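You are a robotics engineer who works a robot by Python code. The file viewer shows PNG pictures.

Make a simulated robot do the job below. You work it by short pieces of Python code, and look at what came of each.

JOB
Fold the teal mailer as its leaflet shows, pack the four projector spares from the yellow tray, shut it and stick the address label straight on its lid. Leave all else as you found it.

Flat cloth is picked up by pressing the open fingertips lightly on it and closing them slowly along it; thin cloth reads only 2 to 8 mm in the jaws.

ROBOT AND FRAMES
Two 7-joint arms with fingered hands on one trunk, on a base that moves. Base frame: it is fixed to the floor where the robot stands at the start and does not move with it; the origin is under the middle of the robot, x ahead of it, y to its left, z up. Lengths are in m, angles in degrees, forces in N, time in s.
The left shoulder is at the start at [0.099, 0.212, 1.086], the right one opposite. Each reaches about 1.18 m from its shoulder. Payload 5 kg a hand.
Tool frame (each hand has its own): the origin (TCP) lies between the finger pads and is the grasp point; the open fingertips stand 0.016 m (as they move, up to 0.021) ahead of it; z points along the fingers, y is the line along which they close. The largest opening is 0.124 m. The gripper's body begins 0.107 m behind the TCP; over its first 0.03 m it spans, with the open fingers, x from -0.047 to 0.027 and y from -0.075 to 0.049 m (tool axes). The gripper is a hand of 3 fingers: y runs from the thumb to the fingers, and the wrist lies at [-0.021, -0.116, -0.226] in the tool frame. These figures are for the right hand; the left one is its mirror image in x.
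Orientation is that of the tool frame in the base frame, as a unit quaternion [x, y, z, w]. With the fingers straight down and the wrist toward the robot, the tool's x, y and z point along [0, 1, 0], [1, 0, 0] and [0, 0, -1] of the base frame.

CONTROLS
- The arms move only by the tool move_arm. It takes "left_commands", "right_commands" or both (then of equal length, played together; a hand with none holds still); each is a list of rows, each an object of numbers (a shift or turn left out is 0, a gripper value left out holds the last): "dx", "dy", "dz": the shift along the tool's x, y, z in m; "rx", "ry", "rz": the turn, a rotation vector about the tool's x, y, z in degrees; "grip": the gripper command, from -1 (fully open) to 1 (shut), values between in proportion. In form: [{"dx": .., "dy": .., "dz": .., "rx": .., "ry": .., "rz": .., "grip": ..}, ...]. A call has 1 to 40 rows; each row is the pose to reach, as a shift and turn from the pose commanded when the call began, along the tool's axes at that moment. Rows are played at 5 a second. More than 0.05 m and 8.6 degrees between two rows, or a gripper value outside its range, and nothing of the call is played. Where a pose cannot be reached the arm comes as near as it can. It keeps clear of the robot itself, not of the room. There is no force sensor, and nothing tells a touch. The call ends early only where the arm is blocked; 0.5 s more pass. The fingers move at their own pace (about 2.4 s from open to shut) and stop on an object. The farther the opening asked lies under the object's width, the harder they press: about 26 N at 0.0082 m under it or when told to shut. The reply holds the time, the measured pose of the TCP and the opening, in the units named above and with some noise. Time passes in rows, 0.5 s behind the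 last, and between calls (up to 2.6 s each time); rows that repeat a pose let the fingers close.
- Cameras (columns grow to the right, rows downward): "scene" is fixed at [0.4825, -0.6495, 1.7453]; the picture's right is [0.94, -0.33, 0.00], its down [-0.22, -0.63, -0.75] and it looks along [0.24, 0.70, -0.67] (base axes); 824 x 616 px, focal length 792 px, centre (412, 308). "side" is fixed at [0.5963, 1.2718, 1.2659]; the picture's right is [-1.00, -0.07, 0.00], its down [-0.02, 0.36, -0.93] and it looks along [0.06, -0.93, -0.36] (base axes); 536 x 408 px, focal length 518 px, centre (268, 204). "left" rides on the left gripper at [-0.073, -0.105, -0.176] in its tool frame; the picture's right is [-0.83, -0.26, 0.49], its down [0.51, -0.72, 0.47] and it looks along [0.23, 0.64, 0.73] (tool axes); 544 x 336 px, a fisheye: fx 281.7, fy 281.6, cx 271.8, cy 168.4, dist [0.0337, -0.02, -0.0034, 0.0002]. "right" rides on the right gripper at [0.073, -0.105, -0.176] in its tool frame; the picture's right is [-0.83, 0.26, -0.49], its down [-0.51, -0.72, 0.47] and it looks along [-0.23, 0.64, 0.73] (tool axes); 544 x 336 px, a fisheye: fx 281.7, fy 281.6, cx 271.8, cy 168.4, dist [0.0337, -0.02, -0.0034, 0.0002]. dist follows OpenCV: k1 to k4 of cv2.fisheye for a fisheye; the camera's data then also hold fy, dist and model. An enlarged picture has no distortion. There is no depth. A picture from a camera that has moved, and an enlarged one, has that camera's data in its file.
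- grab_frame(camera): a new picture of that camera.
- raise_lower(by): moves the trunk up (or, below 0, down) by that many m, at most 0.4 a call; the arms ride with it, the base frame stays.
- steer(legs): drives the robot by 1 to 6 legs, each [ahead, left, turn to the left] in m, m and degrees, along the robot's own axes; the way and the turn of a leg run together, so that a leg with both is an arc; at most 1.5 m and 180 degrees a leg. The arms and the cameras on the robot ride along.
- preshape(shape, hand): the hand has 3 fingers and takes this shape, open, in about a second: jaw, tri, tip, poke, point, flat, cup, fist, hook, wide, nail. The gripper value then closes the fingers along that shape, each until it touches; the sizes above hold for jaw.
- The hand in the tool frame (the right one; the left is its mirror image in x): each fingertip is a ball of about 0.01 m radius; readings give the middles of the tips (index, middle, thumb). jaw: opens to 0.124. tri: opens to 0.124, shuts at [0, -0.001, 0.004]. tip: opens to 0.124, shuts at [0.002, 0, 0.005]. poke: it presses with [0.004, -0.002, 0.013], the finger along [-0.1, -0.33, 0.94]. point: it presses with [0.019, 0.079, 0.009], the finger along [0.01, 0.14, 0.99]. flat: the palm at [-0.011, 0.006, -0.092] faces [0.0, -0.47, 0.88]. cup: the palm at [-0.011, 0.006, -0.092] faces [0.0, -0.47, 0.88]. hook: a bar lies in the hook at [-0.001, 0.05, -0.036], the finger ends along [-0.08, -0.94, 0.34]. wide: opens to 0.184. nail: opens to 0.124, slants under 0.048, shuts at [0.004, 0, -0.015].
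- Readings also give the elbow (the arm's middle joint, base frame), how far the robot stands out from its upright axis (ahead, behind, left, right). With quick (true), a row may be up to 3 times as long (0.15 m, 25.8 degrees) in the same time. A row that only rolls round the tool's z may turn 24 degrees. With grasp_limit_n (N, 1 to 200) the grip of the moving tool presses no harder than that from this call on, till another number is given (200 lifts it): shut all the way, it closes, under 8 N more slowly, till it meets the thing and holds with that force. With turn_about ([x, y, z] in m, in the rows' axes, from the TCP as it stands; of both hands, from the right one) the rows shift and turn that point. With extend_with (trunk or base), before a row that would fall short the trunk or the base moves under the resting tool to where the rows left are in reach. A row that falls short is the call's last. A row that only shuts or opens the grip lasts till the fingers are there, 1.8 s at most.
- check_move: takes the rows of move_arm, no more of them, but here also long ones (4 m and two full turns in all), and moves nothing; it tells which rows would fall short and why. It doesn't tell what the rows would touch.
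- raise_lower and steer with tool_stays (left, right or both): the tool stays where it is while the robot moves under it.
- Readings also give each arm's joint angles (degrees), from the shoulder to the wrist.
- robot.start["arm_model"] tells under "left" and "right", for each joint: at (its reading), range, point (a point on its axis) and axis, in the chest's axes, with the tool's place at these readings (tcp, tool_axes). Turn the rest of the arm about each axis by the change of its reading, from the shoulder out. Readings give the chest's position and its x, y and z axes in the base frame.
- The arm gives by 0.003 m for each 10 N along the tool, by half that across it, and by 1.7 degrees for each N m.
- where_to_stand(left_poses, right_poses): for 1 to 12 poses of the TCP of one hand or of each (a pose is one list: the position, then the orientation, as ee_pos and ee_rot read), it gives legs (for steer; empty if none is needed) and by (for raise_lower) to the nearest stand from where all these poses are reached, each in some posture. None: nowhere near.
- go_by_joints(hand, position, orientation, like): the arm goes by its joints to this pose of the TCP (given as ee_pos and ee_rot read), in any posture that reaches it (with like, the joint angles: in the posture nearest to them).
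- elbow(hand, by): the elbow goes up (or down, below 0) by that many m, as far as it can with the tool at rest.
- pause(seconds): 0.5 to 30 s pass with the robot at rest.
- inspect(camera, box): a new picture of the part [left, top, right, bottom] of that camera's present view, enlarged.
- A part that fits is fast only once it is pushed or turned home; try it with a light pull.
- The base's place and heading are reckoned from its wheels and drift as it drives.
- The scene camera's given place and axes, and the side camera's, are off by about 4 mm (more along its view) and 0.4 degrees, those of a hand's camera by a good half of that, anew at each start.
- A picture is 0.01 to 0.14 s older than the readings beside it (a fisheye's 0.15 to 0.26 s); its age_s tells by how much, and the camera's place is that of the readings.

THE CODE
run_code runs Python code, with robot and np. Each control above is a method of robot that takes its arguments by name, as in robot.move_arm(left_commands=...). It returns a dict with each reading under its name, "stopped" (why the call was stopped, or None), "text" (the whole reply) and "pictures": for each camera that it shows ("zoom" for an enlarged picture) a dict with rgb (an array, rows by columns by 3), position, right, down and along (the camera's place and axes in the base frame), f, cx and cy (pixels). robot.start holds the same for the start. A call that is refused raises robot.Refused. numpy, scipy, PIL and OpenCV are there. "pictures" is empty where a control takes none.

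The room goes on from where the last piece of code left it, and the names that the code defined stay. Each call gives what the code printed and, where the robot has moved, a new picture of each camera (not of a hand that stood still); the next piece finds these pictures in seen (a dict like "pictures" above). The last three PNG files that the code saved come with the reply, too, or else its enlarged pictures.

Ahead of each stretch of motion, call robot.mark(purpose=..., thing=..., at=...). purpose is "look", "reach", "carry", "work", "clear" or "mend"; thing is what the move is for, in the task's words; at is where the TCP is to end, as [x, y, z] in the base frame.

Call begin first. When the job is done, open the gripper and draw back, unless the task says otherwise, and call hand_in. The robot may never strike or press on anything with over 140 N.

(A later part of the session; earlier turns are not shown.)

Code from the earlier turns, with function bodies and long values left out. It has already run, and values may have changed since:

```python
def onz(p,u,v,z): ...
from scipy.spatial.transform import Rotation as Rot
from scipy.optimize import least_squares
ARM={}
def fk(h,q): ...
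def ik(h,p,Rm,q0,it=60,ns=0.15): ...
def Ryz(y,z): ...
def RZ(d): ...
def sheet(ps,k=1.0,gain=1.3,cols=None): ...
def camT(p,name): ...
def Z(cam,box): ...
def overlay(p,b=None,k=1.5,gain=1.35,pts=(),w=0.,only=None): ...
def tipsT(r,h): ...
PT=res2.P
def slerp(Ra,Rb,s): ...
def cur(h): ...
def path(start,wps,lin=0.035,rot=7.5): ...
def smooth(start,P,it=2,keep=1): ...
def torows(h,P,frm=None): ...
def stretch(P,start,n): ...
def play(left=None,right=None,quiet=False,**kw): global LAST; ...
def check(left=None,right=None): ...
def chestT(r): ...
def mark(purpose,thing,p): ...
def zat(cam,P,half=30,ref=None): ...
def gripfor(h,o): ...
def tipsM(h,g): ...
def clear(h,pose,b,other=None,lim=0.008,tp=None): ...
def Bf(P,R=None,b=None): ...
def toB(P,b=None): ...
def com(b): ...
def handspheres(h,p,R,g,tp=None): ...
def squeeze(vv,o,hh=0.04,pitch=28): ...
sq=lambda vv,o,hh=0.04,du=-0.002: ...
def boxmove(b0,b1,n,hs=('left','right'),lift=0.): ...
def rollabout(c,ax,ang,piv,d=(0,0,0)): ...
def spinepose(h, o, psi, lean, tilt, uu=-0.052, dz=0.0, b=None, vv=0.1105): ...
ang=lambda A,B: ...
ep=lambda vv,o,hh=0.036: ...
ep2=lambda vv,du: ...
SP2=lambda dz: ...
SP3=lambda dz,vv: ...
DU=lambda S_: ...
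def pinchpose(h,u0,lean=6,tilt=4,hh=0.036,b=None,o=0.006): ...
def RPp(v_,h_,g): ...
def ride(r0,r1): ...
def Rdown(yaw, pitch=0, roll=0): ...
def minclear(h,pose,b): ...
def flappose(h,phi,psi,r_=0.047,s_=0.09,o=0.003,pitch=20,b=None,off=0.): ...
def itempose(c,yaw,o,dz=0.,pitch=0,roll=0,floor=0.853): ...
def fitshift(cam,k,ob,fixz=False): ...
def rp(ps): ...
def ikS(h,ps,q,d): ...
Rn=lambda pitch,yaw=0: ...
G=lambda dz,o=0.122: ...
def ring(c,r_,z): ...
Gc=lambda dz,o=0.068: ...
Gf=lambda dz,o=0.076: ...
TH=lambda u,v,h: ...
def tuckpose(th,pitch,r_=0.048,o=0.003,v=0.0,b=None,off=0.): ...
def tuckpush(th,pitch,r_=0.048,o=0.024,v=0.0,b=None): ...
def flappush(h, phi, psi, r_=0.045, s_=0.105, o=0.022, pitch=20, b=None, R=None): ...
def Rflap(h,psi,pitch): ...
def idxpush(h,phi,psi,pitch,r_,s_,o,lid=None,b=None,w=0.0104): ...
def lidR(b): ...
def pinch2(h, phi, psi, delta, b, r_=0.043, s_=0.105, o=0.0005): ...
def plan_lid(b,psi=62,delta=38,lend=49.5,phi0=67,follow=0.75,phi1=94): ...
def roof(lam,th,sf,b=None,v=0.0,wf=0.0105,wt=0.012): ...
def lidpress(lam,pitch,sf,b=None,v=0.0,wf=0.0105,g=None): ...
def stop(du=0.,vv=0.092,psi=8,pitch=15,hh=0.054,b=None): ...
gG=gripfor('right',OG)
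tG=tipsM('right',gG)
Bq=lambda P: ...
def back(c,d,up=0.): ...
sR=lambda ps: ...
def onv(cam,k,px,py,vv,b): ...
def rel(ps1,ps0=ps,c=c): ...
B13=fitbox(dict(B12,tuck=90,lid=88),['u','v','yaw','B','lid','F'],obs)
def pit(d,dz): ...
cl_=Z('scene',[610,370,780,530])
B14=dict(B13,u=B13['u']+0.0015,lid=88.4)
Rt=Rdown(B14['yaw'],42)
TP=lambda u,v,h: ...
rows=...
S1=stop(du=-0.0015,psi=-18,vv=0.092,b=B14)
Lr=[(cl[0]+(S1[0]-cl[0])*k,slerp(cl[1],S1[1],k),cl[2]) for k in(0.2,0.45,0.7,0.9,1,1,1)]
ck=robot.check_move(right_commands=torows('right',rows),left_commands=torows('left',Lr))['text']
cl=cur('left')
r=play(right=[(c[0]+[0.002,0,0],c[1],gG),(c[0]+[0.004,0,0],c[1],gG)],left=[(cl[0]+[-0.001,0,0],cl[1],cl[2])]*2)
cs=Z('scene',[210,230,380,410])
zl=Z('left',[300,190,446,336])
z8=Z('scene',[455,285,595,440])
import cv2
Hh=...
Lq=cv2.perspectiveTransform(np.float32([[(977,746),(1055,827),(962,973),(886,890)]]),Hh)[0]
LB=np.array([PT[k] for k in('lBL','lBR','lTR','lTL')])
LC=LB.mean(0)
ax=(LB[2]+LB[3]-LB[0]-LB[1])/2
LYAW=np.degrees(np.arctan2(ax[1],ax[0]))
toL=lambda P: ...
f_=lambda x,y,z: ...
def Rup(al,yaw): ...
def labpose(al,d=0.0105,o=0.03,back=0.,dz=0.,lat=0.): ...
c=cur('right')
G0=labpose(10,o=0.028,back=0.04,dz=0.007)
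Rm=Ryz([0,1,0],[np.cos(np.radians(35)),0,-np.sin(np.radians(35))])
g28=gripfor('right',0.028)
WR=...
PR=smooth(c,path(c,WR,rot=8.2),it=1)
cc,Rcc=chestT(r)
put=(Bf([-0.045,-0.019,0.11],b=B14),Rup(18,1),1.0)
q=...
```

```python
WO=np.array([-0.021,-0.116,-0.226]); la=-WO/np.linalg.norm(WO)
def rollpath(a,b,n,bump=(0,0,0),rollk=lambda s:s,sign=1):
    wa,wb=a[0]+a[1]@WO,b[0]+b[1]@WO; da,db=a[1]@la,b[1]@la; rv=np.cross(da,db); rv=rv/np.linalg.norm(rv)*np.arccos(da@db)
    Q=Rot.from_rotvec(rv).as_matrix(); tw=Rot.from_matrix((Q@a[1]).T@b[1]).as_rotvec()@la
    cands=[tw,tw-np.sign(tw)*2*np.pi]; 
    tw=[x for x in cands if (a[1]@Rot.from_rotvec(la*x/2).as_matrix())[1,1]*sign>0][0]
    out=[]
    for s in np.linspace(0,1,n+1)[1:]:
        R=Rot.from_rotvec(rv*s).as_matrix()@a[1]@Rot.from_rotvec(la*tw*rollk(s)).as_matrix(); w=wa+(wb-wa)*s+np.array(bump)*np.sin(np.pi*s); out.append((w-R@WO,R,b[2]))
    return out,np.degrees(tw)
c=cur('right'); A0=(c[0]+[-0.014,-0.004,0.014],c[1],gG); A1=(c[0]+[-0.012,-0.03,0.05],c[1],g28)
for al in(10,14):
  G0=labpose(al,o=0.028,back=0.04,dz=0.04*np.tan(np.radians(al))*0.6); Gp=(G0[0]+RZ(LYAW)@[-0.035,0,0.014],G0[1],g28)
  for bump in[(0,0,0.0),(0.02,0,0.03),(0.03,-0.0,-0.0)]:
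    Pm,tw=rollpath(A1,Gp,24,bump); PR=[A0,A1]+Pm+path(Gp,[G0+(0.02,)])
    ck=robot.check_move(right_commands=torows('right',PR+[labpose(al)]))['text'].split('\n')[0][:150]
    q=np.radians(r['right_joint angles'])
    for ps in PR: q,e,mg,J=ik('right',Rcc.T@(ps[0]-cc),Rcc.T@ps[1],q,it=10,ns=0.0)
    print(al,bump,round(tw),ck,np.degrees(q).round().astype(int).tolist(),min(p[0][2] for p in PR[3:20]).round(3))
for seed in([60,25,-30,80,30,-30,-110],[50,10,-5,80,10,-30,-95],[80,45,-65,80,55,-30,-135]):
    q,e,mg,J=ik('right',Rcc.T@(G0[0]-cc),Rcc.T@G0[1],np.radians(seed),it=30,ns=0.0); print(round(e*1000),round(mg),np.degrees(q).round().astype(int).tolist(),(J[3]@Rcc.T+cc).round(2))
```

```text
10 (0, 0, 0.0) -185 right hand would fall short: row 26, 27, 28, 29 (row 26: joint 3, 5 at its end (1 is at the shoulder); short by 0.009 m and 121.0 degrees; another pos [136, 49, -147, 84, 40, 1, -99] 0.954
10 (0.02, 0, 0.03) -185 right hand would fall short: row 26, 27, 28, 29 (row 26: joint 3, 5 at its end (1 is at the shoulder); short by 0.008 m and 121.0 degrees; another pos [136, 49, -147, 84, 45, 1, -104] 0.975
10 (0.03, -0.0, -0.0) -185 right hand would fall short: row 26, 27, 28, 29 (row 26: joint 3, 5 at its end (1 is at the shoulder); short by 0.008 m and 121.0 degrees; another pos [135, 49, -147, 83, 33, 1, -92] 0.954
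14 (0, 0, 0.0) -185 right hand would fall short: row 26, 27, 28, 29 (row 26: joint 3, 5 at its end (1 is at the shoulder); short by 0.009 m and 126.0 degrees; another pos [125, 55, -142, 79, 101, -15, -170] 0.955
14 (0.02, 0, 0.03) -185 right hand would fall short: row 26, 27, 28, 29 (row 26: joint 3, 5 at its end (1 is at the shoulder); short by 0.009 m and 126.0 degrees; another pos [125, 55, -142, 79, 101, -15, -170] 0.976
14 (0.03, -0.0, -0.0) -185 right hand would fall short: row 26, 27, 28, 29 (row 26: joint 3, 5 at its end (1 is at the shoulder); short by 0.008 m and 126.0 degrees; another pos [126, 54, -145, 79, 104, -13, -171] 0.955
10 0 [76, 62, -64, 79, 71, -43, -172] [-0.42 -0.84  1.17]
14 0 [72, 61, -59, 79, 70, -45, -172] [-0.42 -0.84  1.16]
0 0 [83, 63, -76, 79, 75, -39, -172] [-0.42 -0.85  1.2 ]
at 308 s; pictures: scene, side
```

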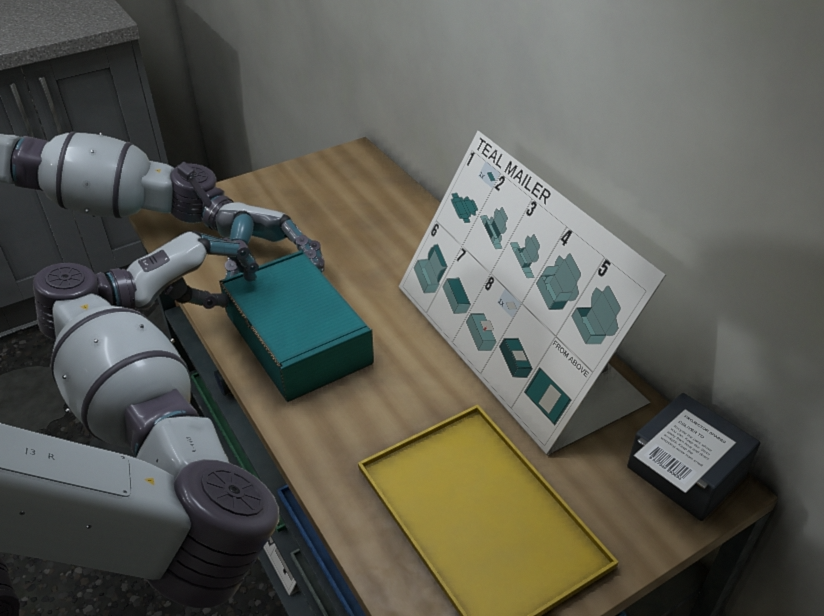

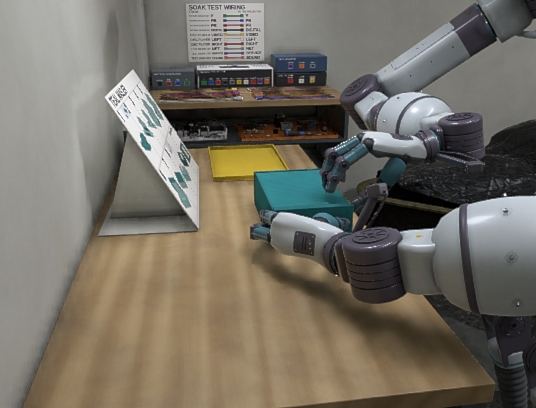

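```python
AL=10; G0=labpose(AL,o=0.028,back=0.04,dz=0.004); Gp=(G0[0]+RZ(LYAW)@[-0.04,0,0.03],G0[1],g28)
sol=lambda ps,seed,ns=0.0,it=40: ik('right',Rcc.T@(ps[0]-cc),Rcc.T@ps[1],np.radians(seed),it=it,ns=ns)
qA=np.degrees(sol(A1,r['right_joint angles'])[0]); print(qA.round())
for seed in([50,10,-5,80,-140,50,20],[60,40,-35,85,-120,50,10],[80,60,-70,85,-105,40,10],[100,64,-100,85,-100,28,15]):
    q,e,mg,J=sol(Gp,seed); qG=np.degrees(q); print('pick',round(e*1000),round(mg),qG.round().astype(int).tolist(),(J[3]@Rcc.T+cc).round(2))
    qq=qG; mm=[]
    for ps in [labpose(AL)]+path(labpose(AL),[(np.array([0.03,-0.72,0.99]),Rup(15,8),1.0),put]):
        q,e,mg,J=sol(ps,qq,ns=0.02,it=12); qq=np.degrees(q); mm.append(mg)
    print('  put',round(e*1000),round(min(mm)),qq.round().astype(int).tolist(),(J[3]@Rcc.T+cc).round(2))
    out=[]
    for s in np.linspace(0,1,11):
        x,R,P_,A=fk('right',np.radians(qA+(qG-qA)*s)); ps=(Rcc@x+cc,Rcc@R,g28); C,Rr,N=handspheres('right',*ps); out.append((ps[0].round(2).tolist(),round((C[:,2]-Rr).min(),3)))
    print('  ',out)
```

```text
[  74.   26.  -90.  129.  -26. -101.   84.]
pick 0 34 [44, 43, -4, 88, -130, 66, -9] [-0.47 -0.76  1.  ]
  put 1 0 [60, 24, -61, 125, -164, 105, 66] [-0.34 -0.6   0.97]
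   [([-0.1, -0.15, 0.99], np.float64(0.954)), ([-0.03, -0.14, 1.05], np.float64(1.016)), ([0.02, -0.15, 1.11], np.float64(1.036)), ([0.06, -0.18, 1.16], np.float64(1.033)), ([0.1, -0.21, 1.2], np.float64(1.027)), ([0.13, -0.26, 1.2], np.float64(1.024)), ([0.16, -0.32, 1.18], np.float64(1.028)), ([0.19, -0.39, 1.14], np.float64(1.039)), ([0.21, -0.49, 1.09], np.float64(1.0)), ([0.2, -0.62, 1.02], np.float64(0.955)), ([0.16, -0.76, 0.96], np.float64(0.906))]
pick 0 46 [52, 60, -31, 88, -118, 50, 3] [-0.48 -0.84  1.1 ]
  put 0 3 [64, 26, -65, 125, -161, 104, 71] [-0.33 -0.62  0.99]
   [([-0.1, -0.15, 0.99], np.float64(0.954)), ([-0.04, -0.16, 1.02], np.float64(0.991)), ([0.02, -0.18, 1.06], np.float64(1.004)), ([0.06, -0.21, 1.09], np.float64(0.985)), ([0.09, -0.24, 1.11], np.float64(0.969)), ([0.12, -0.29, 1.11], np.float64(0.959)), ([0.15, -0.34, 1.09], np.float64(0.961)), ([0.17, -0.41, 1.06], np.float64(0.976)), ([0.18, -0.51, 1.02], np.float64(0.949)), ([0.18, -0.62, 0.99], np.float64(0.926)), ([0.16, -0.76, 0.96], np.float64(0.906))]
pick 0 55 [78, 69, -70, 88, -109, 36, 12] [-0.46 -0.87  1.21]
  put 0 12 [80, 30, -82, 125, -152, 98, 85] [-0.27 -0.65  1.09]
   [([-0.1, -0.15, 0.99], np.float64(0.954)), ([-0.04, -0.16, 1.01], np.float64(0.978)), ([0.01, -0.19, 1.04], np.float64(0.981)), ([0.05, -0.21, 1.06], np.float64(0.957)), ([0.09, -0.25, 1.07], np.float64(0.939)), ([0.12, -0.29, 1.06], np.float64(0.932)), ([0.14, -0.34, 1.05], np.float64(0.938)), ([0.16, -0.41, 1.02], np.float64(0.957)), ([0.18, -0.51, 1.0], np.float64(0.93)), ([0.18, -0.62, 0.97], np.float64(0.917)), ([0.16, -0.76, 0.96], np.float64(0.906))]
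pick 0 46 [101, 70, -101, 88, -105, 28, 17] [-0.45 -0.87  1.27]
  put 0 14 [92, 30, -94, 125, -146, 92, 95] [-0.23 -0.65  1.17]
   [([-0.1, -0.15, 0.99], np.float64(0.954)), ([-0.04, -0.16, 1.01], np.float64(0.974)), ([0.01, -0.18, 1.03], np.float64(0.969)), ([0.05, -0.21, 1.04], np.float64(0.945)), ([0.08, -0.24, 1.05], np.float64(0.929)), ([0.11, -0.28, 1.05], np.float64(0.925)), ([0.14, -0.33, 1.03], np.float64(0.934)), ([0.16, -0.41, 1.01], np.float64(0.95)), ([0.17, -0.51, 0.99], np.float64(0.926)), ([0.18, -0.62, 0.97], np.float64(0.916)), ([0.16, -0.76, 0.96], np.float64(0.906))]
at 308 s; pictures: none, as the robot has not moved
```

```python
import linecache
sc=camT(robot.grab_frame(camera='scene')['pictures']['scene'],'scene'); sd=camT(robot.grab_frame(camera='side')['pictures']['side'],'side')
sheet([sc],1.5,1.2).save('a.png')
z1=zat('scene',LC+[0.0,0,-0.02],60); z2=zat('side',LC+[0,0,-0.02],35)
sheet([z1],1.3,1.1).save('b.png'); sheet([z2],1.6,1.2).save('c.png')
print(z1['rgb'].shape,z2['rgb'].shape)
```

```text
(616, 824, 3) (408, 536, 3)
at 308 s; pictures: a.png, b.png, c.png
```

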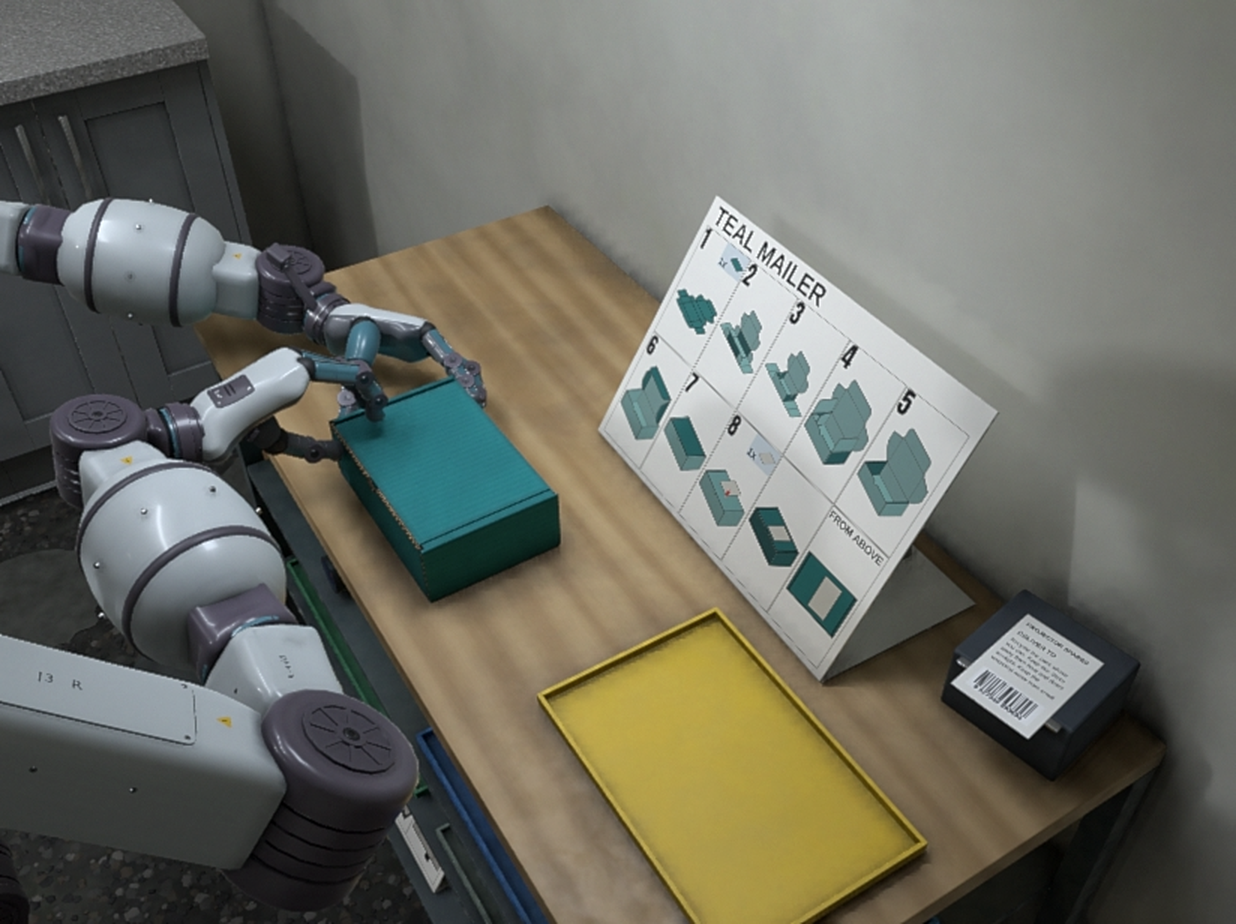

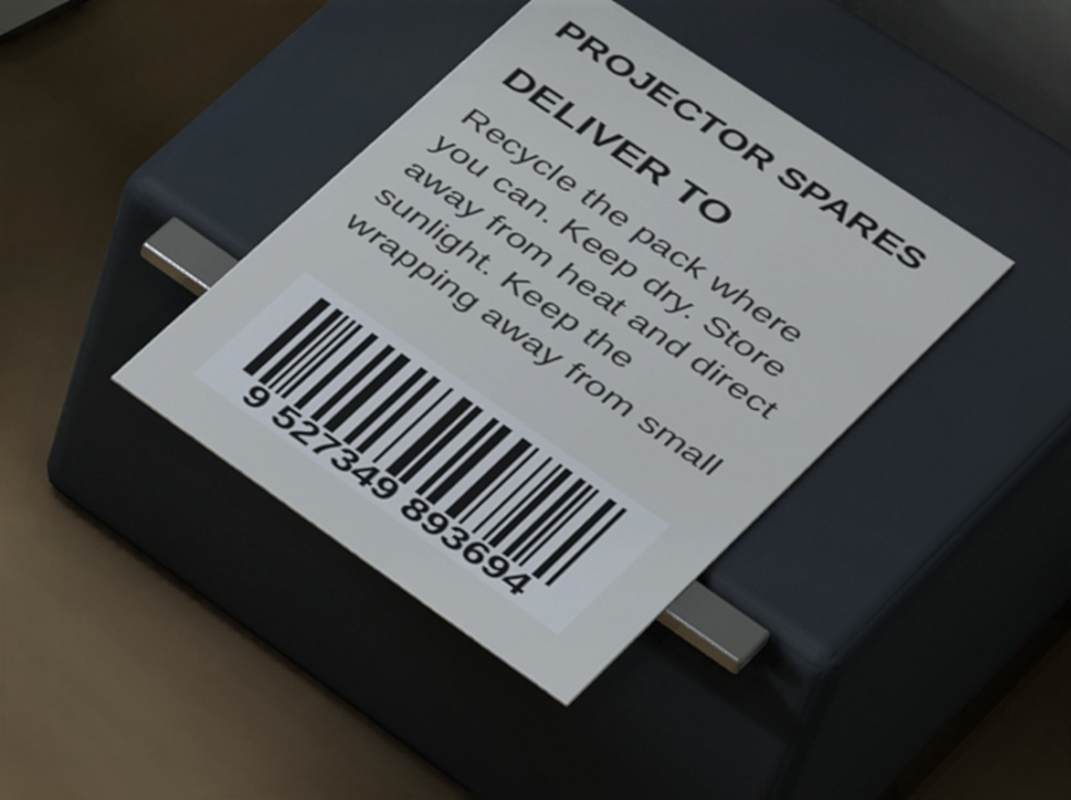

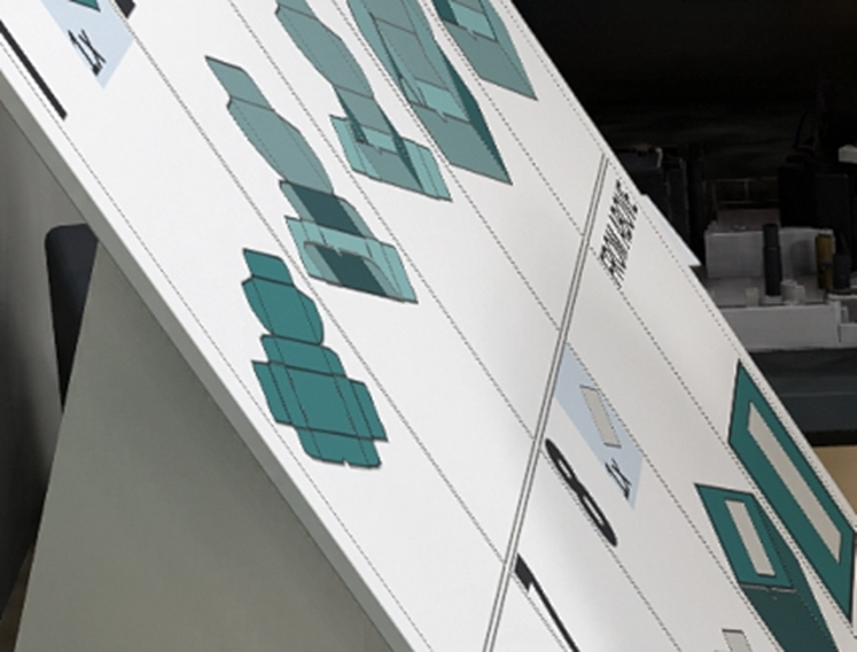

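```python
z3=Z('scene',[455,280,605,440])
sheet([z3],1.4,1.1).save('a.png')
ks=sorted([k for k in linecache.cache if k.startswith('code') and k[4:].isdigit()],key=lambda k:int(k[4:]))
print(ks[-10:])
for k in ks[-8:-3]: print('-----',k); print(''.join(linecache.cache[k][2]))
```

```text
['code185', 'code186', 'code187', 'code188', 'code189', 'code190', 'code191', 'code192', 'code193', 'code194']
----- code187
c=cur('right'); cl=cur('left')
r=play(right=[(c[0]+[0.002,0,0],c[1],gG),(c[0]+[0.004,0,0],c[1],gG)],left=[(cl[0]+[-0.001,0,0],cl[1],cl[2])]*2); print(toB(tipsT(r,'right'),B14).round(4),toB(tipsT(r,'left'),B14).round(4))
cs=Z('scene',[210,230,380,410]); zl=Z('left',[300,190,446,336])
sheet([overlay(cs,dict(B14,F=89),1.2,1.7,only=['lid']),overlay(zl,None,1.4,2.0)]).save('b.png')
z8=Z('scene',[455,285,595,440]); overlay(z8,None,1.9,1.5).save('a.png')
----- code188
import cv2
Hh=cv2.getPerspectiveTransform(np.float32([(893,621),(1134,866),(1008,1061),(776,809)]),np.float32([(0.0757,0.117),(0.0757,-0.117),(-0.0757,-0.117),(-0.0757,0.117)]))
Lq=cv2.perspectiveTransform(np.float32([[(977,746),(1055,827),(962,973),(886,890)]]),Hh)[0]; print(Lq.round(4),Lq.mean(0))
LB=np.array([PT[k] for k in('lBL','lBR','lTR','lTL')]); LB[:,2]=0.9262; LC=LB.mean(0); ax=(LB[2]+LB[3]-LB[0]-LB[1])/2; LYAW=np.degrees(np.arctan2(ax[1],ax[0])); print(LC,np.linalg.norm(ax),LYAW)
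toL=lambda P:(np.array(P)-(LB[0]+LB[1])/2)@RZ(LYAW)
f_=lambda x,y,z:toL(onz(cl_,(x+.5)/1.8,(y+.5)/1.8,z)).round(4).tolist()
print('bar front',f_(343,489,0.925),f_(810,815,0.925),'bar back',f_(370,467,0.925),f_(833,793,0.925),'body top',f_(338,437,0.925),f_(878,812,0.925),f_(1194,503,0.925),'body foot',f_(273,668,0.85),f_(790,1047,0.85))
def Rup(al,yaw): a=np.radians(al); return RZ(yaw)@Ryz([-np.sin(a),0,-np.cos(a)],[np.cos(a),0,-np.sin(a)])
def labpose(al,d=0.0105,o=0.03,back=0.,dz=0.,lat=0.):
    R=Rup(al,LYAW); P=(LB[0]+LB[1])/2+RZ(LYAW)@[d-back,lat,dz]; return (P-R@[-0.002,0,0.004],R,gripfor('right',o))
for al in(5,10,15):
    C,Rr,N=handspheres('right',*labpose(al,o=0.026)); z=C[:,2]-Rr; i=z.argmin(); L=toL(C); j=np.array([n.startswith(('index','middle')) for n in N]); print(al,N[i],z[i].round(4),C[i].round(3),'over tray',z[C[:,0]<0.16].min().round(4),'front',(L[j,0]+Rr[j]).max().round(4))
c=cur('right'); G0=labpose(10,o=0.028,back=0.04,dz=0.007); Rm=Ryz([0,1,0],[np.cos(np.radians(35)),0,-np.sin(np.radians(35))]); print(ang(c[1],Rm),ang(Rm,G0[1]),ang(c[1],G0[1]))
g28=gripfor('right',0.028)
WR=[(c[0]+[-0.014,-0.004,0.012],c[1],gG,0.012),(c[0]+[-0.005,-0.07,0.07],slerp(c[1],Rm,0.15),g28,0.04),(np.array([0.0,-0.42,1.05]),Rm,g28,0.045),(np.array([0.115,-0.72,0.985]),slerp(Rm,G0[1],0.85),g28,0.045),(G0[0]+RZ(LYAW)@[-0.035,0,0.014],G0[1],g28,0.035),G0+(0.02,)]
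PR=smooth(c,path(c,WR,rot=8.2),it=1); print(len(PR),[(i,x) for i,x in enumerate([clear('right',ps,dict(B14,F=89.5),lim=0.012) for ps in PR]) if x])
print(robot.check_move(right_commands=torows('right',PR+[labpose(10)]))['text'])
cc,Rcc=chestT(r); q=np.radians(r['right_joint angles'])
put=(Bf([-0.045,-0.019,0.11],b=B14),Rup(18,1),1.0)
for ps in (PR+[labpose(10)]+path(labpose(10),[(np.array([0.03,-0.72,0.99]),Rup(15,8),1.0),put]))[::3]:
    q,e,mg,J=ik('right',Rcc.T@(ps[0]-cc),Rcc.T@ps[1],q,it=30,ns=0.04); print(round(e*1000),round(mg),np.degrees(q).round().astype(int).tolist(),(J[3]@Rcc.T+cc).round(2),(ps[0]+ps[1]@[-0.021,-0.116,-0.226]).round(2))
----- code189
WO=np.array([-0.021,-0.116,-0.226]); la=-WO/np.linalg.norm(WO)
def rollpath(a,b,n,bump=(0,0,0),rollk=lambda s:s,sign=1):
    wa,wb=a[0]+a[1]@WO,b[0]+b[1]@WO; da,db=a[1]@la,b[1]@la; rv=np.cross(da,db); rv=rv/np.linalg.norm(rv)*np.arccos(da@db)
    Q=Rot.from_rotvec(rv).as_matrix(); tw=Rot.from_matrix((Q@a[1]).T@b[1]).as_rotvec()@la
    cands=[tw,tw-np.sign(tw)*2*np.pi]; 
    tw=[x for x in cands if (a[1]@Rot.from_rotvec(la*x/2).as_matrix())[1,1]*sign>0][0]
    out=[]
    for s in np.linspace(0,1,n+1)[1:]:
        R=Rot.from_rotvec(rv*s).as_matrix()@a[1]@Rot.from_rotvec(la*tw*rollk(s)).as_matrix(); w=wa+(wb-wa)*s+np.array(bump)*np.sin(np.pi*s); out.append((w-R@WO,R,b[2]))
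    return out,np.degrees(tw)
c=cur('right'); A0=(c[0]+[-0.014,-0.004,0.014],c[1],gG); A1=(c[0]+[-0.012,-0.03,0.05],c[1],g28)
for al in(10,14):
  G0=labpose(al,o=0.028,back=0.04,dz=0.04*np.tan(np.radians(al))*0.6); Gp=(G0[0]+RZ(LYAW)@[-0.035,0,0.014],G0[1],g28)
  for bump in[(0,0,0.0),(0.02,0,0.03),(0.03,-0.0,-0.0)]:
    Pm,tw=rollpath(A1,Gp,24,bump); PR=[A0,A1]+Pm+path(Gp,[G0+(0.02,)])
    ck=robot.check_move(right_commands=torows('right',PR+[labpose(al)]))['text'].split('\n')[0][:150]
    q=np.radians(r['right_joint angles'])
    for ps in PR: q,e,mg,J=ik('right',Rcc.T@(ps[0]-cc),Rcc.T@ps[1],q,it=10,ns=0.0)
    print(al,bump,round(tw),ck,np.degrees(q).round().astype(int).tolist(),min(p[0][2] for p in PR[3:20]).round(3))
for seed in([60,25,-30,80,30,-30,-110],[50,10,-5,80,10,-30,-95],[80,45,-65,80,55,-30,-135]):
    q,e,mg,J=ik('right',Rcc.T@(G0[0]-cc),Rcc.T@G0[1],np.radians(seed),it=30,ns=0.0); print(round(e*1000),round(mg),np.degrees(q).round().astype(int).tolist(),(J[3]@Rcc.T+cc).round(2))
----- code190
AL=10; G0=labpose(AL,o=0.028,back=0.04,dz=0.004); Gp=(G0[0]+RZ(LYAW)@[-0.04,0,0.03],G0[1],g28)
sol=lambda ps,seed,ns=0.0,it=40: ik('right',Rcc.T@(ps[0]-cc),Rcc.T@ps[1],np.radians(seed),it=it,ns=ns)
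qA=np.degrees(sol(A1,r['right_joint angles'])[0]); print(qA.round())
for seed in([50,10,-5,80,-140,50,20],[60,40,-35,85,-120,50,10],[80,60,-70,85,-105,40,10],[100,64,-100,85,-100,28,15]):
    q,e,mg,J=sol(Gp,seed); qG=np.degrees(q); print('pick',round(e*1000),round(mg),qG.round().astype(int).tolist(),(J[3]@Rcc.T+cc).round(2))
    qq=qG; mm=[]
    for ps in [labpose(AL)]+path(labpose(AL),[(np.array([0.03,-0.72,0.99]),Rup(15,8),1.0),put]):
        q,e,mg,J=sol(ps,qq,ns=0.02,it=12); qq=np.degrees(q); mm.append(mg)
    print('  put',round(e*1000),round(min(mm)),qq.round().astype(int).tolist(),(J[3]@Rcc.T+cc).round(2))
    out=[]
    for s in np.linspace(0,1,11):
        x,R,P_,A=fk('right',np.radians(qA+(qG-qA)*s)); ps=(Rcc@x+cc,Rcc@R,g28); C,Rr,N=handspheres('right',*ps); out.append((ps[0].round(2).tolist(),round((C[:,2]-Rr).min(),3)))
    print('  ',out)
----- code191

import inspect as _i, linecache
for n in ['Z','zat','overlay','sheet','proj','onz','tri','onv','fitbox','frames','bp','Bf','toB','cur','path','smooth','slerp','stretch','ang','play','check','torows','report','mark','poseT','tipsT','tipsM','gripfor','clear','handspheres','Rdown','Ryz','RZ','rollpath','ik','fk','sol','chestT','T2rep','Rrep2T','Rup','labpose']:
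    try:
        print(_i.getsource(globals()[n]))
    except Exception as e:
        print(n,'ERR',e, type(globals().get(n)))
at 308 s; pictures: a.png
```

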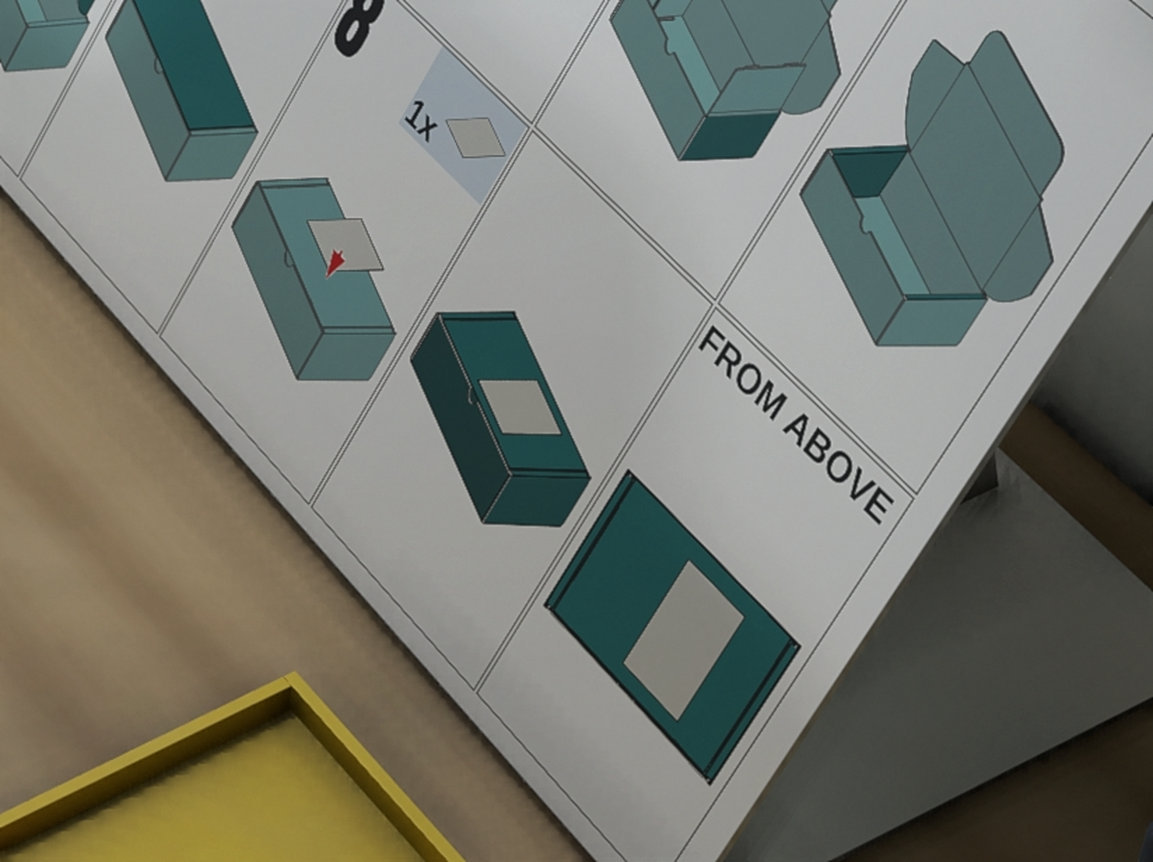

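```python
m=ARM['right']; print(np.degrees(m['lo']).round(),np.degrees(m['hi']).round())
cc,Rcc=chestT(r); c=cur('right'); cl=cur('left'); print(c[0],cl[0],cl[1].round(2),r['left_joint angles'],r['right_joint angles'])
print(toB(tipsT(r,'right'),B14).round(4),toB(tipsT(r,'left'),B14).round(4))
def fkT(q):
    x,R,P_,A=fk('right',np.radians(q)); return Rcc@x+cc,Rcc@R,P_@Rcc.T+cc
x,R,_=fkT(r['right_joint angles']); print('fk err',(x-c[0]).round(4),ang(R,c[1]))
A0=(c[0]+[-0.013,-0.004,0.012],c[1],gG); A1=(c[0]+[-0.016,-0.025,0.042],c[1],gG)
qA=np.degrees(sol(A1,r['right_joint angles'])[0])
G0=labpose(10,o=0.028,back=0.04,dz=0.004); Gp=(G0[0]+RZ(LYAW)@[-0.04,0,0.022],G0[1],g28)
from scipy.interpolate import CubicSpline
def flip(qA,qG,pA,pG,via,n=60):
    S=np.linspace(0,1,n+1); sp=CubicSpline([0]+[v[0] for v in via]+[1],[pA]+[v[1] for v in via]+[pG],bc_type='natural'); out=[];Q=[]
    for s in S[1:]:
        q0=qA+(qG-qA)*s
        f=lambda d:np.r_[(fkT(q0+np.r_[d,0,0,0])[0]-sp(s))*1000,0.02*d]
        d=least_squares(f,np.zeros(4)).x; q=q0+np.r_[d,0,0,0]; x,R,_=fkT(q); out.append((x,R,gG+(g28-gG)*min(1,3*s))); Q.append(q)
    return out,np.array(Q)
def resamp(P,start,lin=0.042,rot=8.0):
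    Q=[start]+P; w=np.r_[0,np.cumsum([max(np.linalg.norm(b[0]-a[0])/lin,ang(a[1],b[1])/rot) for a,b in zip(Q,Q[1:])])]; n=int(np.ceil(w[-1])); out=[]
    for t in np.linspace(0,w[-1],n+1)[1:]:
        i=min(np.searchsorted(w,t-1e-9)-1,len(P)-1); s=(t-w[i])/(w[i+1]-w[i]); a,b=Q[i],Q[i+1]; out.append((a[0]+(b[0]-a[0])*s,slerp(a[1],b[1],s),a[2]+(b[2]-a[2])*s))
    return out
CAND={}
for nm,seed in enumerate(([50,10,-5,80,-140,50,20],[60,40,-35,85,-120,50,10],[80,60,-70,85,-105,40,10],[100,64,-100,85,-100,28,15])):
    qG=np.degrees(sol(Gp,seed)[0])
    P,Q=flip(qA,qG,A1[0],Gp[0],[(0.2,np.array([-0.075,-0.26,1.03])),(0.5,np.array([0.02,-0.5,1.04])),(0.8,np.array([0.08,-0.70,0.99]))])
    P[-1]=Gp; P=resamp(P,A1); PR=[A0,A1]+P+path(Gp,[G0+(0.025,)]); CAND[nm]=PR
    print(nm,len(PR),qG.round(),Q[29].round())
    print(robot.check_move(right_commands=torows('right',stretch(PR,c,min(39,len(PR)))+[labpose(10)]))['text'][:400])
```

```text
[ -66.  -23. -147.    2. -164. -115. -172.] [170. 147. 147. 144. 164. 115. 172.]
[-0.08734992 -0.11823472  0.93538963] [-0.00653222 -0.08357847  0.8984564 ] [[ 0.07  0.96 -0.28]
 [ 0.25 -0.29 -0.92]
 [-0.97 -0.   -0.26]] [57.8, 52.5, -59.1, 87.0, -30.2, 37.9, 162.6] [71.8, 22.1, -92.5, 121.2, -28.5, -97.8, 87.4]
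[[-0.0353  0.0945  0.1015]
 [-0.036   0.0711  0.1004]
 [-0.0828  0.0864  0.0614]] [[ 0.085   0.0918  0.0548]
 [ 0.0873  0.0975  0.0309]
 [-0.049   0.1388  0.0484]]
fk err [-0.0008  0.0018  0.0007] 0.41135138323068504
0 30 [  43.   43.   -4.   87. -130.   65.  -10.] [ 43.  69. -49. 119. -78. -18.  38.]
every row is in reach
right fingertips at the last pose, as now bent (base frame): [[0.983, -0.18, 0.896], [0.974, -0.158, 0.897], [0.989, -0.169, 0.958]]
1 29 [  52.   60.  -31.   87. -118.   50.    3.] [ 54.  72. -62. 120. -72. -26.  44.]
every row is in reach
right fingertips at the last pose, as now bent (base frame): [[0.983, -0.18, 0.896], [0.974, -0.158, 0.897], [0.989, -0.169, 0.958]]
2 29 [  77.   69.  -70.   87. -109.   36.   12.] [ 71.  73. -82. 121. -68. -33.  48.]
every row is in reach
right fingertips at the last pose, as now bent (base frame): [[0.983, -0.18, 0.896], [0.974, -0.158, 0.897], [0.989, -0.169, 0.958]]
3 29 [ 100.   69. -101.   87. -105.   27.   17.] [ 85.  73. -97. 122. -66. -37.  51.]
every row is in reach
right fingertips at the last pose, as now bent (base frame): [[0.983, -0.18, 0.896], [0.974, -0.158, 0.897], [0.989, -0.169, 0.958]]
at 308 s; pictures: scene, side
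```

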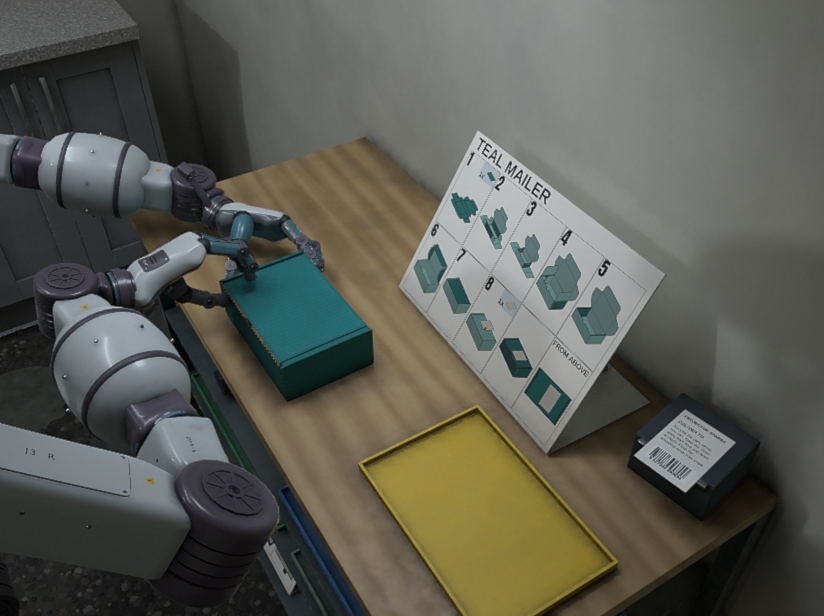

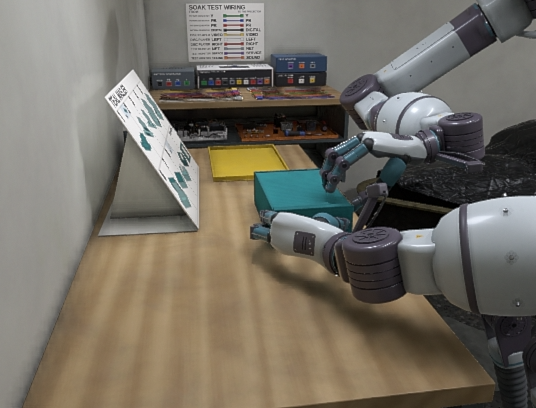

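```python
B15=dict(B14,u=-0.0215,F=89.5,lid=89)
put=(Bf([-0.045,-0.019,0.11],b=B15),Rup(18,1),1.0)
back=[labpose(10),(np.array([0.03,-0.72,0.99]),Rup(15,8),1.0),(np.array([-0.05,-0.45,0.99]),Rup(17,4),1.0),put]
for nm in (0,1,2,3):
    PR=CAND[nm]; q=np.array(r['right_joint angles'],float); mm=[];L=[]
    for ps in PR+path(G0,back):
        q_,e,mg,J=sol(ps,q,ns=0.01,it=10); dq=np.abs(np.degrees(q_)-q).max(); q=np.degrees(q_); mm.append((mg,dq,e)); L.append((q.round().astype(int).tolist(),(J[3]@Rcc.T+cc).round(2).tolist()))
    mm=np.array(mm); print(nm,'margin',mm[:,0].min().round(),'max dq',mm[:,1].max().round(),'e',mm[:,2].max().round(4),L[len(PR)-1],L[-1])
    print('  ',robot.check_move(right_commands=torows('right',PR+back))['text'].split('\n')[0][:200])
    print('  ',[(i,x) for i,x in enumerate([clear('right',ps,B15,lim=0.015) for ps in PR]) if x])
for ps in CAND[2][::2]: print(ps[0].round(3),ps[1][:,1].round(2),ps[1][:,2].round(2),(ps[0]+ps[1]@WO).round(2))
```

```text
0 margin 0.0 max dq 39.0 e 0.6037 ([135, 50, -147, 83, 7, 1, -67], [-0.33, -0.79, 1.41]) ([112, 26, -115, 125, 42, -79, -69], [-0.2, -0.61, 1.3])
   every row is in reach
   [(0, {'thumbtip-F': 10, 'thumbtip-lid': 12, 'thumbtip-tuck': 12})]
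1 margin 10.0 max dq 9.0 e 0.0 ([105, 63, -111, 80, -99, 22, 15], [-0.4, -0.85, 1.27]) ([99, 29, -101, 125, -143, 88, 100], [-0.22, -0.64, 1.21])
   every row is in reach
   [(0, {'thumbtip-F': 10, 'thumbtip-lid': 12, 'thumbtip-tuck': 12})]
2 margin 10.0 max dq 8.0 e 0.0001 ([107, 63, -113, 80, -99, 22, 15], [-0.39, -0.85, 1.28]) ([100, 29, -102, 125, -143, 87, 101], [-0.22, -0.64, 1.22])
   every row is in reach
   [(0, {'thumbtip-F': 10, 'thumbtip-lid': 12, 'thumbtip-tuck': 12})]
3 margin 9.0 max dq 8.0 e 0.0001 ([106, 63, -112, 80, -99, 22, 15], [-0.4, -0.85, 1.27]) ([99, 29, -102, 125, -143, 87, 101], [-0.22, -0.64, 1.22])
   every row is in reach
   [(0, {'thumbtip-F': 10, 'thumbtip-lid': 12, 'thumbtip-tuck': 12})]
[-0.1   -0.122  0.947] [0.74 0.02 0.67] [ 0.67  0.01 -0.74] [-0.34 -0.15  1.04]
[-0.098 -0.174  0.994] [0.68 0.12 0.73] [ 0.73  0.03 -0.68] [-0.34 -0.22  1.07]
[-0.083 -0.234  1.022] [0.52 0.32 0.79] [ 0.83  0.01 -0.55] [-0.33 -0.29  1.06]
[-0.063 -0.292  1.037] [0.38 0.52 0.77] [ 0.91 -0.05 -0.41] [-0.31 -0.36  1.05]
[-0.039 -0.349  1.044] [0.27 0.7  0.66] [ 0.96 -0.11 -0.27] [-0.28 -0.42  1.04]
[-0.015 -0.406  1.046] [0.2  0.85 0.48] [ 0.98 -0.15 -0.14] [-0.26 -0.48  1.04]
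[ 0.007 -0.462  1.044] [0.16 0.95 0.26] [ 0.99 -0.16 -0.03] [-0.24 -0.54  1.04]
[ 0.025 -0.517  1.038] [ 0.14  0.99 -0.  ] [ 0.99 -0.14  0.06] [-0.22 -0.6   1.05]
[ 0.039 -0.571  1.028] [ 0.13  0.96 -0.26] [ 0.99 -0.1   0.11] [-0.2  -0.65  1.05]
[ 0.05  -0.622  1.017] [ 0.1   0.85 -0.51] [ 0.99 -0.04  0.13] [-0.19 -0.7   1.07]
[ 0.064 -0.668  1.002] [ 0.05  0.69 -0.72] [0.99 0.04 0.11] [-0.17 -0.74  1.08]
[ 0.085 -0.707  0.987] [-0.01  0.47 -0.88] [0.99 0.11 0.05] [-0.14 -0.77  1.09]
[ 0.118 -0.735  0.97 ] [-0.08  0.23 -0.97] [ 0.99  0.16 -0.05] [-0.1  -0.78  1.1 ]
[ 0.16  -0.757  0.953] [-0.17 -0.03 -0.98] [ 0.97  0.18 -0.17] [-0.04 -0.77  1.11]
[ 0.199 -0.75   0.931] [-0.17 -0.03 -0.98] [ 0.97  0.18 -0.17] [-0.   -0.77  1.08]
at 308 s; pictures: scene, side
```

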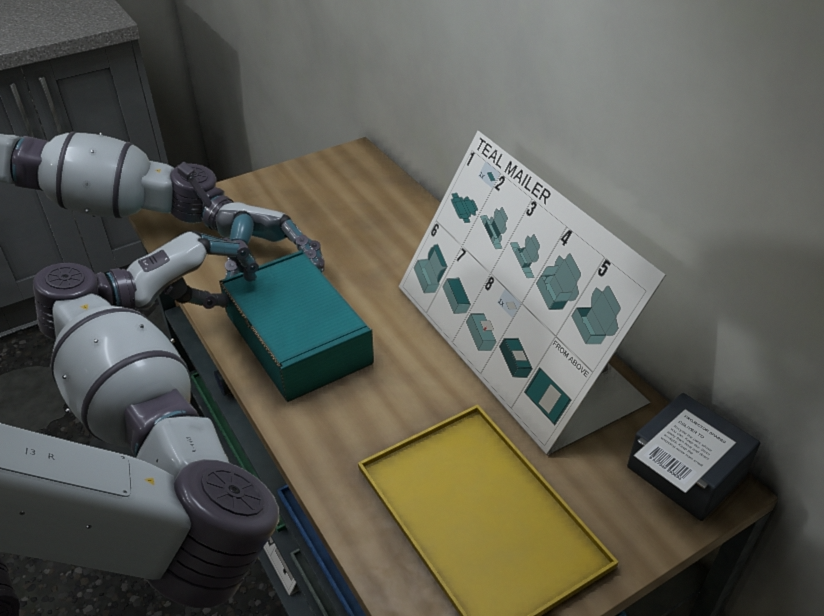

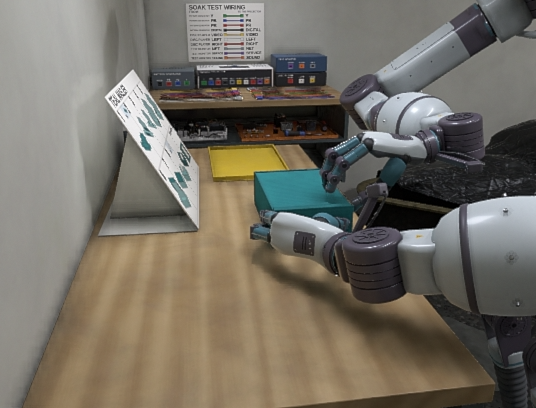

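```python
gL=gripfor('left',0.112)
def lthumb(P,b,yaw=-80,pitch=15,g=None):
    g=gL if g is None else g; R=RZ(b['yaw'])@Rdown(yaw,pitch); return (Bf(P,b=b)+[0,0,0.011]-R@tipsM('left',g)[2],R,g)
cl=cur('left'); HL=lthumb([0.045,0.115,0.0743+0.06],B15)
WL=[(cl[0]+[0.009,0.006,0.002],cl[1],cl[2],0.012),(cl[0]+[0.012,0.035,0.015],cl[1],cl[2],0.02),(cl[0]+[0.014,0.06,0.06],slerp(cl[1],HL[1],0.25),cl[2],0.025),(cl[0]+[0.02,0.035,0.105],slerp(cl[1],HL[1],0.62),gL,0.025),HL+(0.02,)]
PL=path(cl,WL,rot=6.5); PL=PL[:2]+smooth(PL[1],PL[2:],it=2); PR=CAND[2]
print(len(PL),len(PR),HL[0]); PL=PL+[PL[-1]]*(len(PR)-len(PL))
print([(i,x) for i,x in enumerate([clear('left',a,B15,other=b_,lim=0.014) for a,b_ in zip(PL,PR)]) if x])
check(left=PL,right=PR)
prs=lthumb([0.05,-0.02,0.0743],B15)
print(robot.check_move(left_commands=torows('left',PL[:23]+[prs,lthumb([-0.045,-0.02,0.0743],B15)]))['text'])
print(clear('left',prs,B15,other=put,lim=0.05))
```

```text
19 29 [ 0.03336248 -0.14990764  1.01600086]
[(0, {'indextip-B': 7, 'middletip-B': 8, 'middletip-Bl': 10, 'indextip-Bl': 12, 'indextip-lid': 14, 'middletip-Sl': 10, 'index-Sl': 12, 'indextip-Sl': 12, 'indextip-Il': 12, 'middletip-Il': 13, 'indextip-Dl': 14}), (1, {'indextip-B': 9, 'middletip-B': 11, 'indextip-Bl': 9, 'middletip-Bl': 11, 'indextip-lid': 13, 'indextip-Sl': 6, 'middletip-Sl': 8, 'indextip-Pl': 13, 'indextip-Il': 11}), (2, {'indextip-B': 12, 'indextip-Bl': 12, 'indextip-Sl': 8, 'middletip-Sl': 13, 'indextip-Pl': 12}), (3, {'indextip-Sl': 13})]
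check 29 every row is in reach
left fingertips at the last pose, as now bent (base frame): [[0.668, 0.291, 1.031], [0.691, 0.301, 1.03], [0.619, 0.42, 0.996]]
right fingertips at the last pose, as now bent (base frame): [[0.947, -0.196, 0.9], [0.937, -0.174, 0.9], [0.952, -0.185, 0.962]]
every row is in reach
left fingertips at the last pose, as now bent (base frame): [[0.614, 0.138, 0.971], [0.637, 0.148, 0.97], [0.565, 0.267, 0.936]]
{'thumbtip-B': 13, 'thumbnail-B': 17, 'thumb-B': 31, 'middletip-B': 44, 'indextip-B': 45, 'middletip-Br': 46, 'indextip-Br': 46, 'thumbtip-lid': 0, 'thumbnail-lid': 1, 'thumb-lid': 24, 'middletip-lid': 49, 'indextip-lid': 50, 'middletip-Sr': 41, 'indextip-Sr': 42, 'middlenail-Sr': 48, 'indextip-Pr': 42, 'middletip-Pr': 42, 'middlenail-Pr': 49, 'middletip-Ir': 45, 'indextip-Ir': 45, 'middletip-Dr': 50, 'indextip-Dr': 50, 'thumb-OTHER': 45}
at 308 s; pictures: scene, side
```

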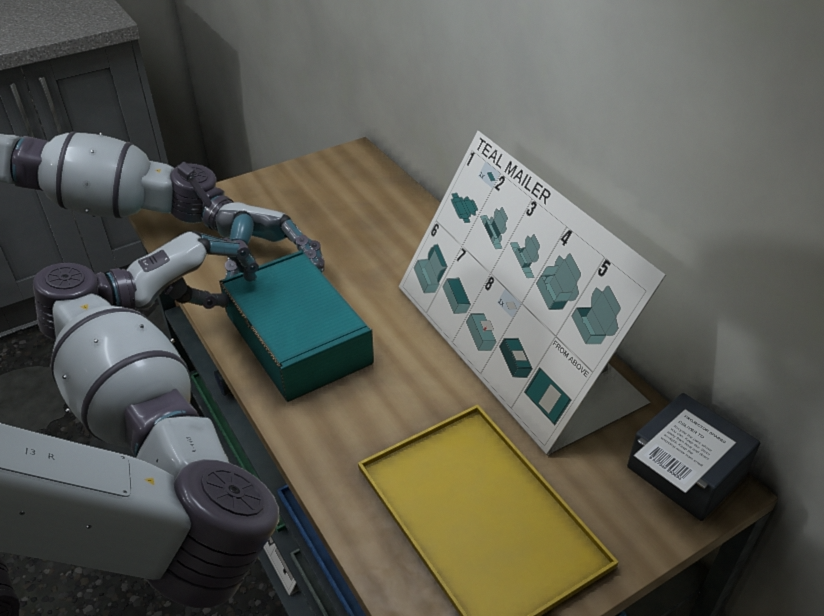

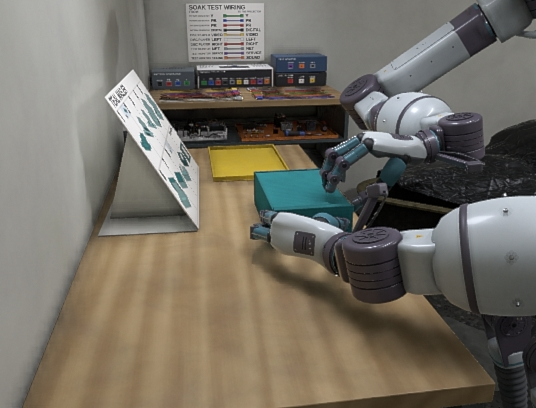

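```python
WL=[(cl[0]+[0.011,0.005,0.002],cl[1],cl[2],0.013),(cl[0]+[0.017,0.035,0.015],cl[1],cl[2],0.02),(cl[0]+[0.018,0.06,0.06],slerp(cl[1],HL[1],0.25),cl[2],0.025),(cl[0]+[0.022,0.035,0.105],slerp(cl[1],HL[1],0.62),gL,0.025),HL+(0.02,)]
PL=path(cl,WL,rot=6.5); PL=PL[:2]+smooth(PL[1],PL[2:],it=2); PL=PL+[PL[-1]]*(len(PR)-len(PL))
mark('reach','address label',G0[0])
r=play(left=PL,right=PR)
print(r['right_fingertips'],toL(tipsT(r,'right')).round(4))
```

```text
left at [ 0.0318 -0.1485  1.0173] err mm [-1.6  1.4  1.3] deg [-0.2  0.2  0.1] w 0.112 q [85, 46, -66, 96, -74, 54, 137]
right at [ 0.2007 -0.7471  0.9304] err mm [ 1.6  2.8 -0.5] deg [-0.   0.1  0.2] w 0.0285 q [110, 62, -118, 80, -97, 20, 16]
t 315.1 chest [-0.654 -0.228  1.311]
[[0.0078, 0.0245, 0.0044], [-0.0159, 0.0244, 0.0051], [0.0003, -0.025, 0.0034]] [[-0.0313 -0.0074 -0.0207]
 [-0.0306  0.0163 -0.0207]
 [-0.0236  0.0002  0.0282]]
at 315 s; pictures: scene, right, left, side
```

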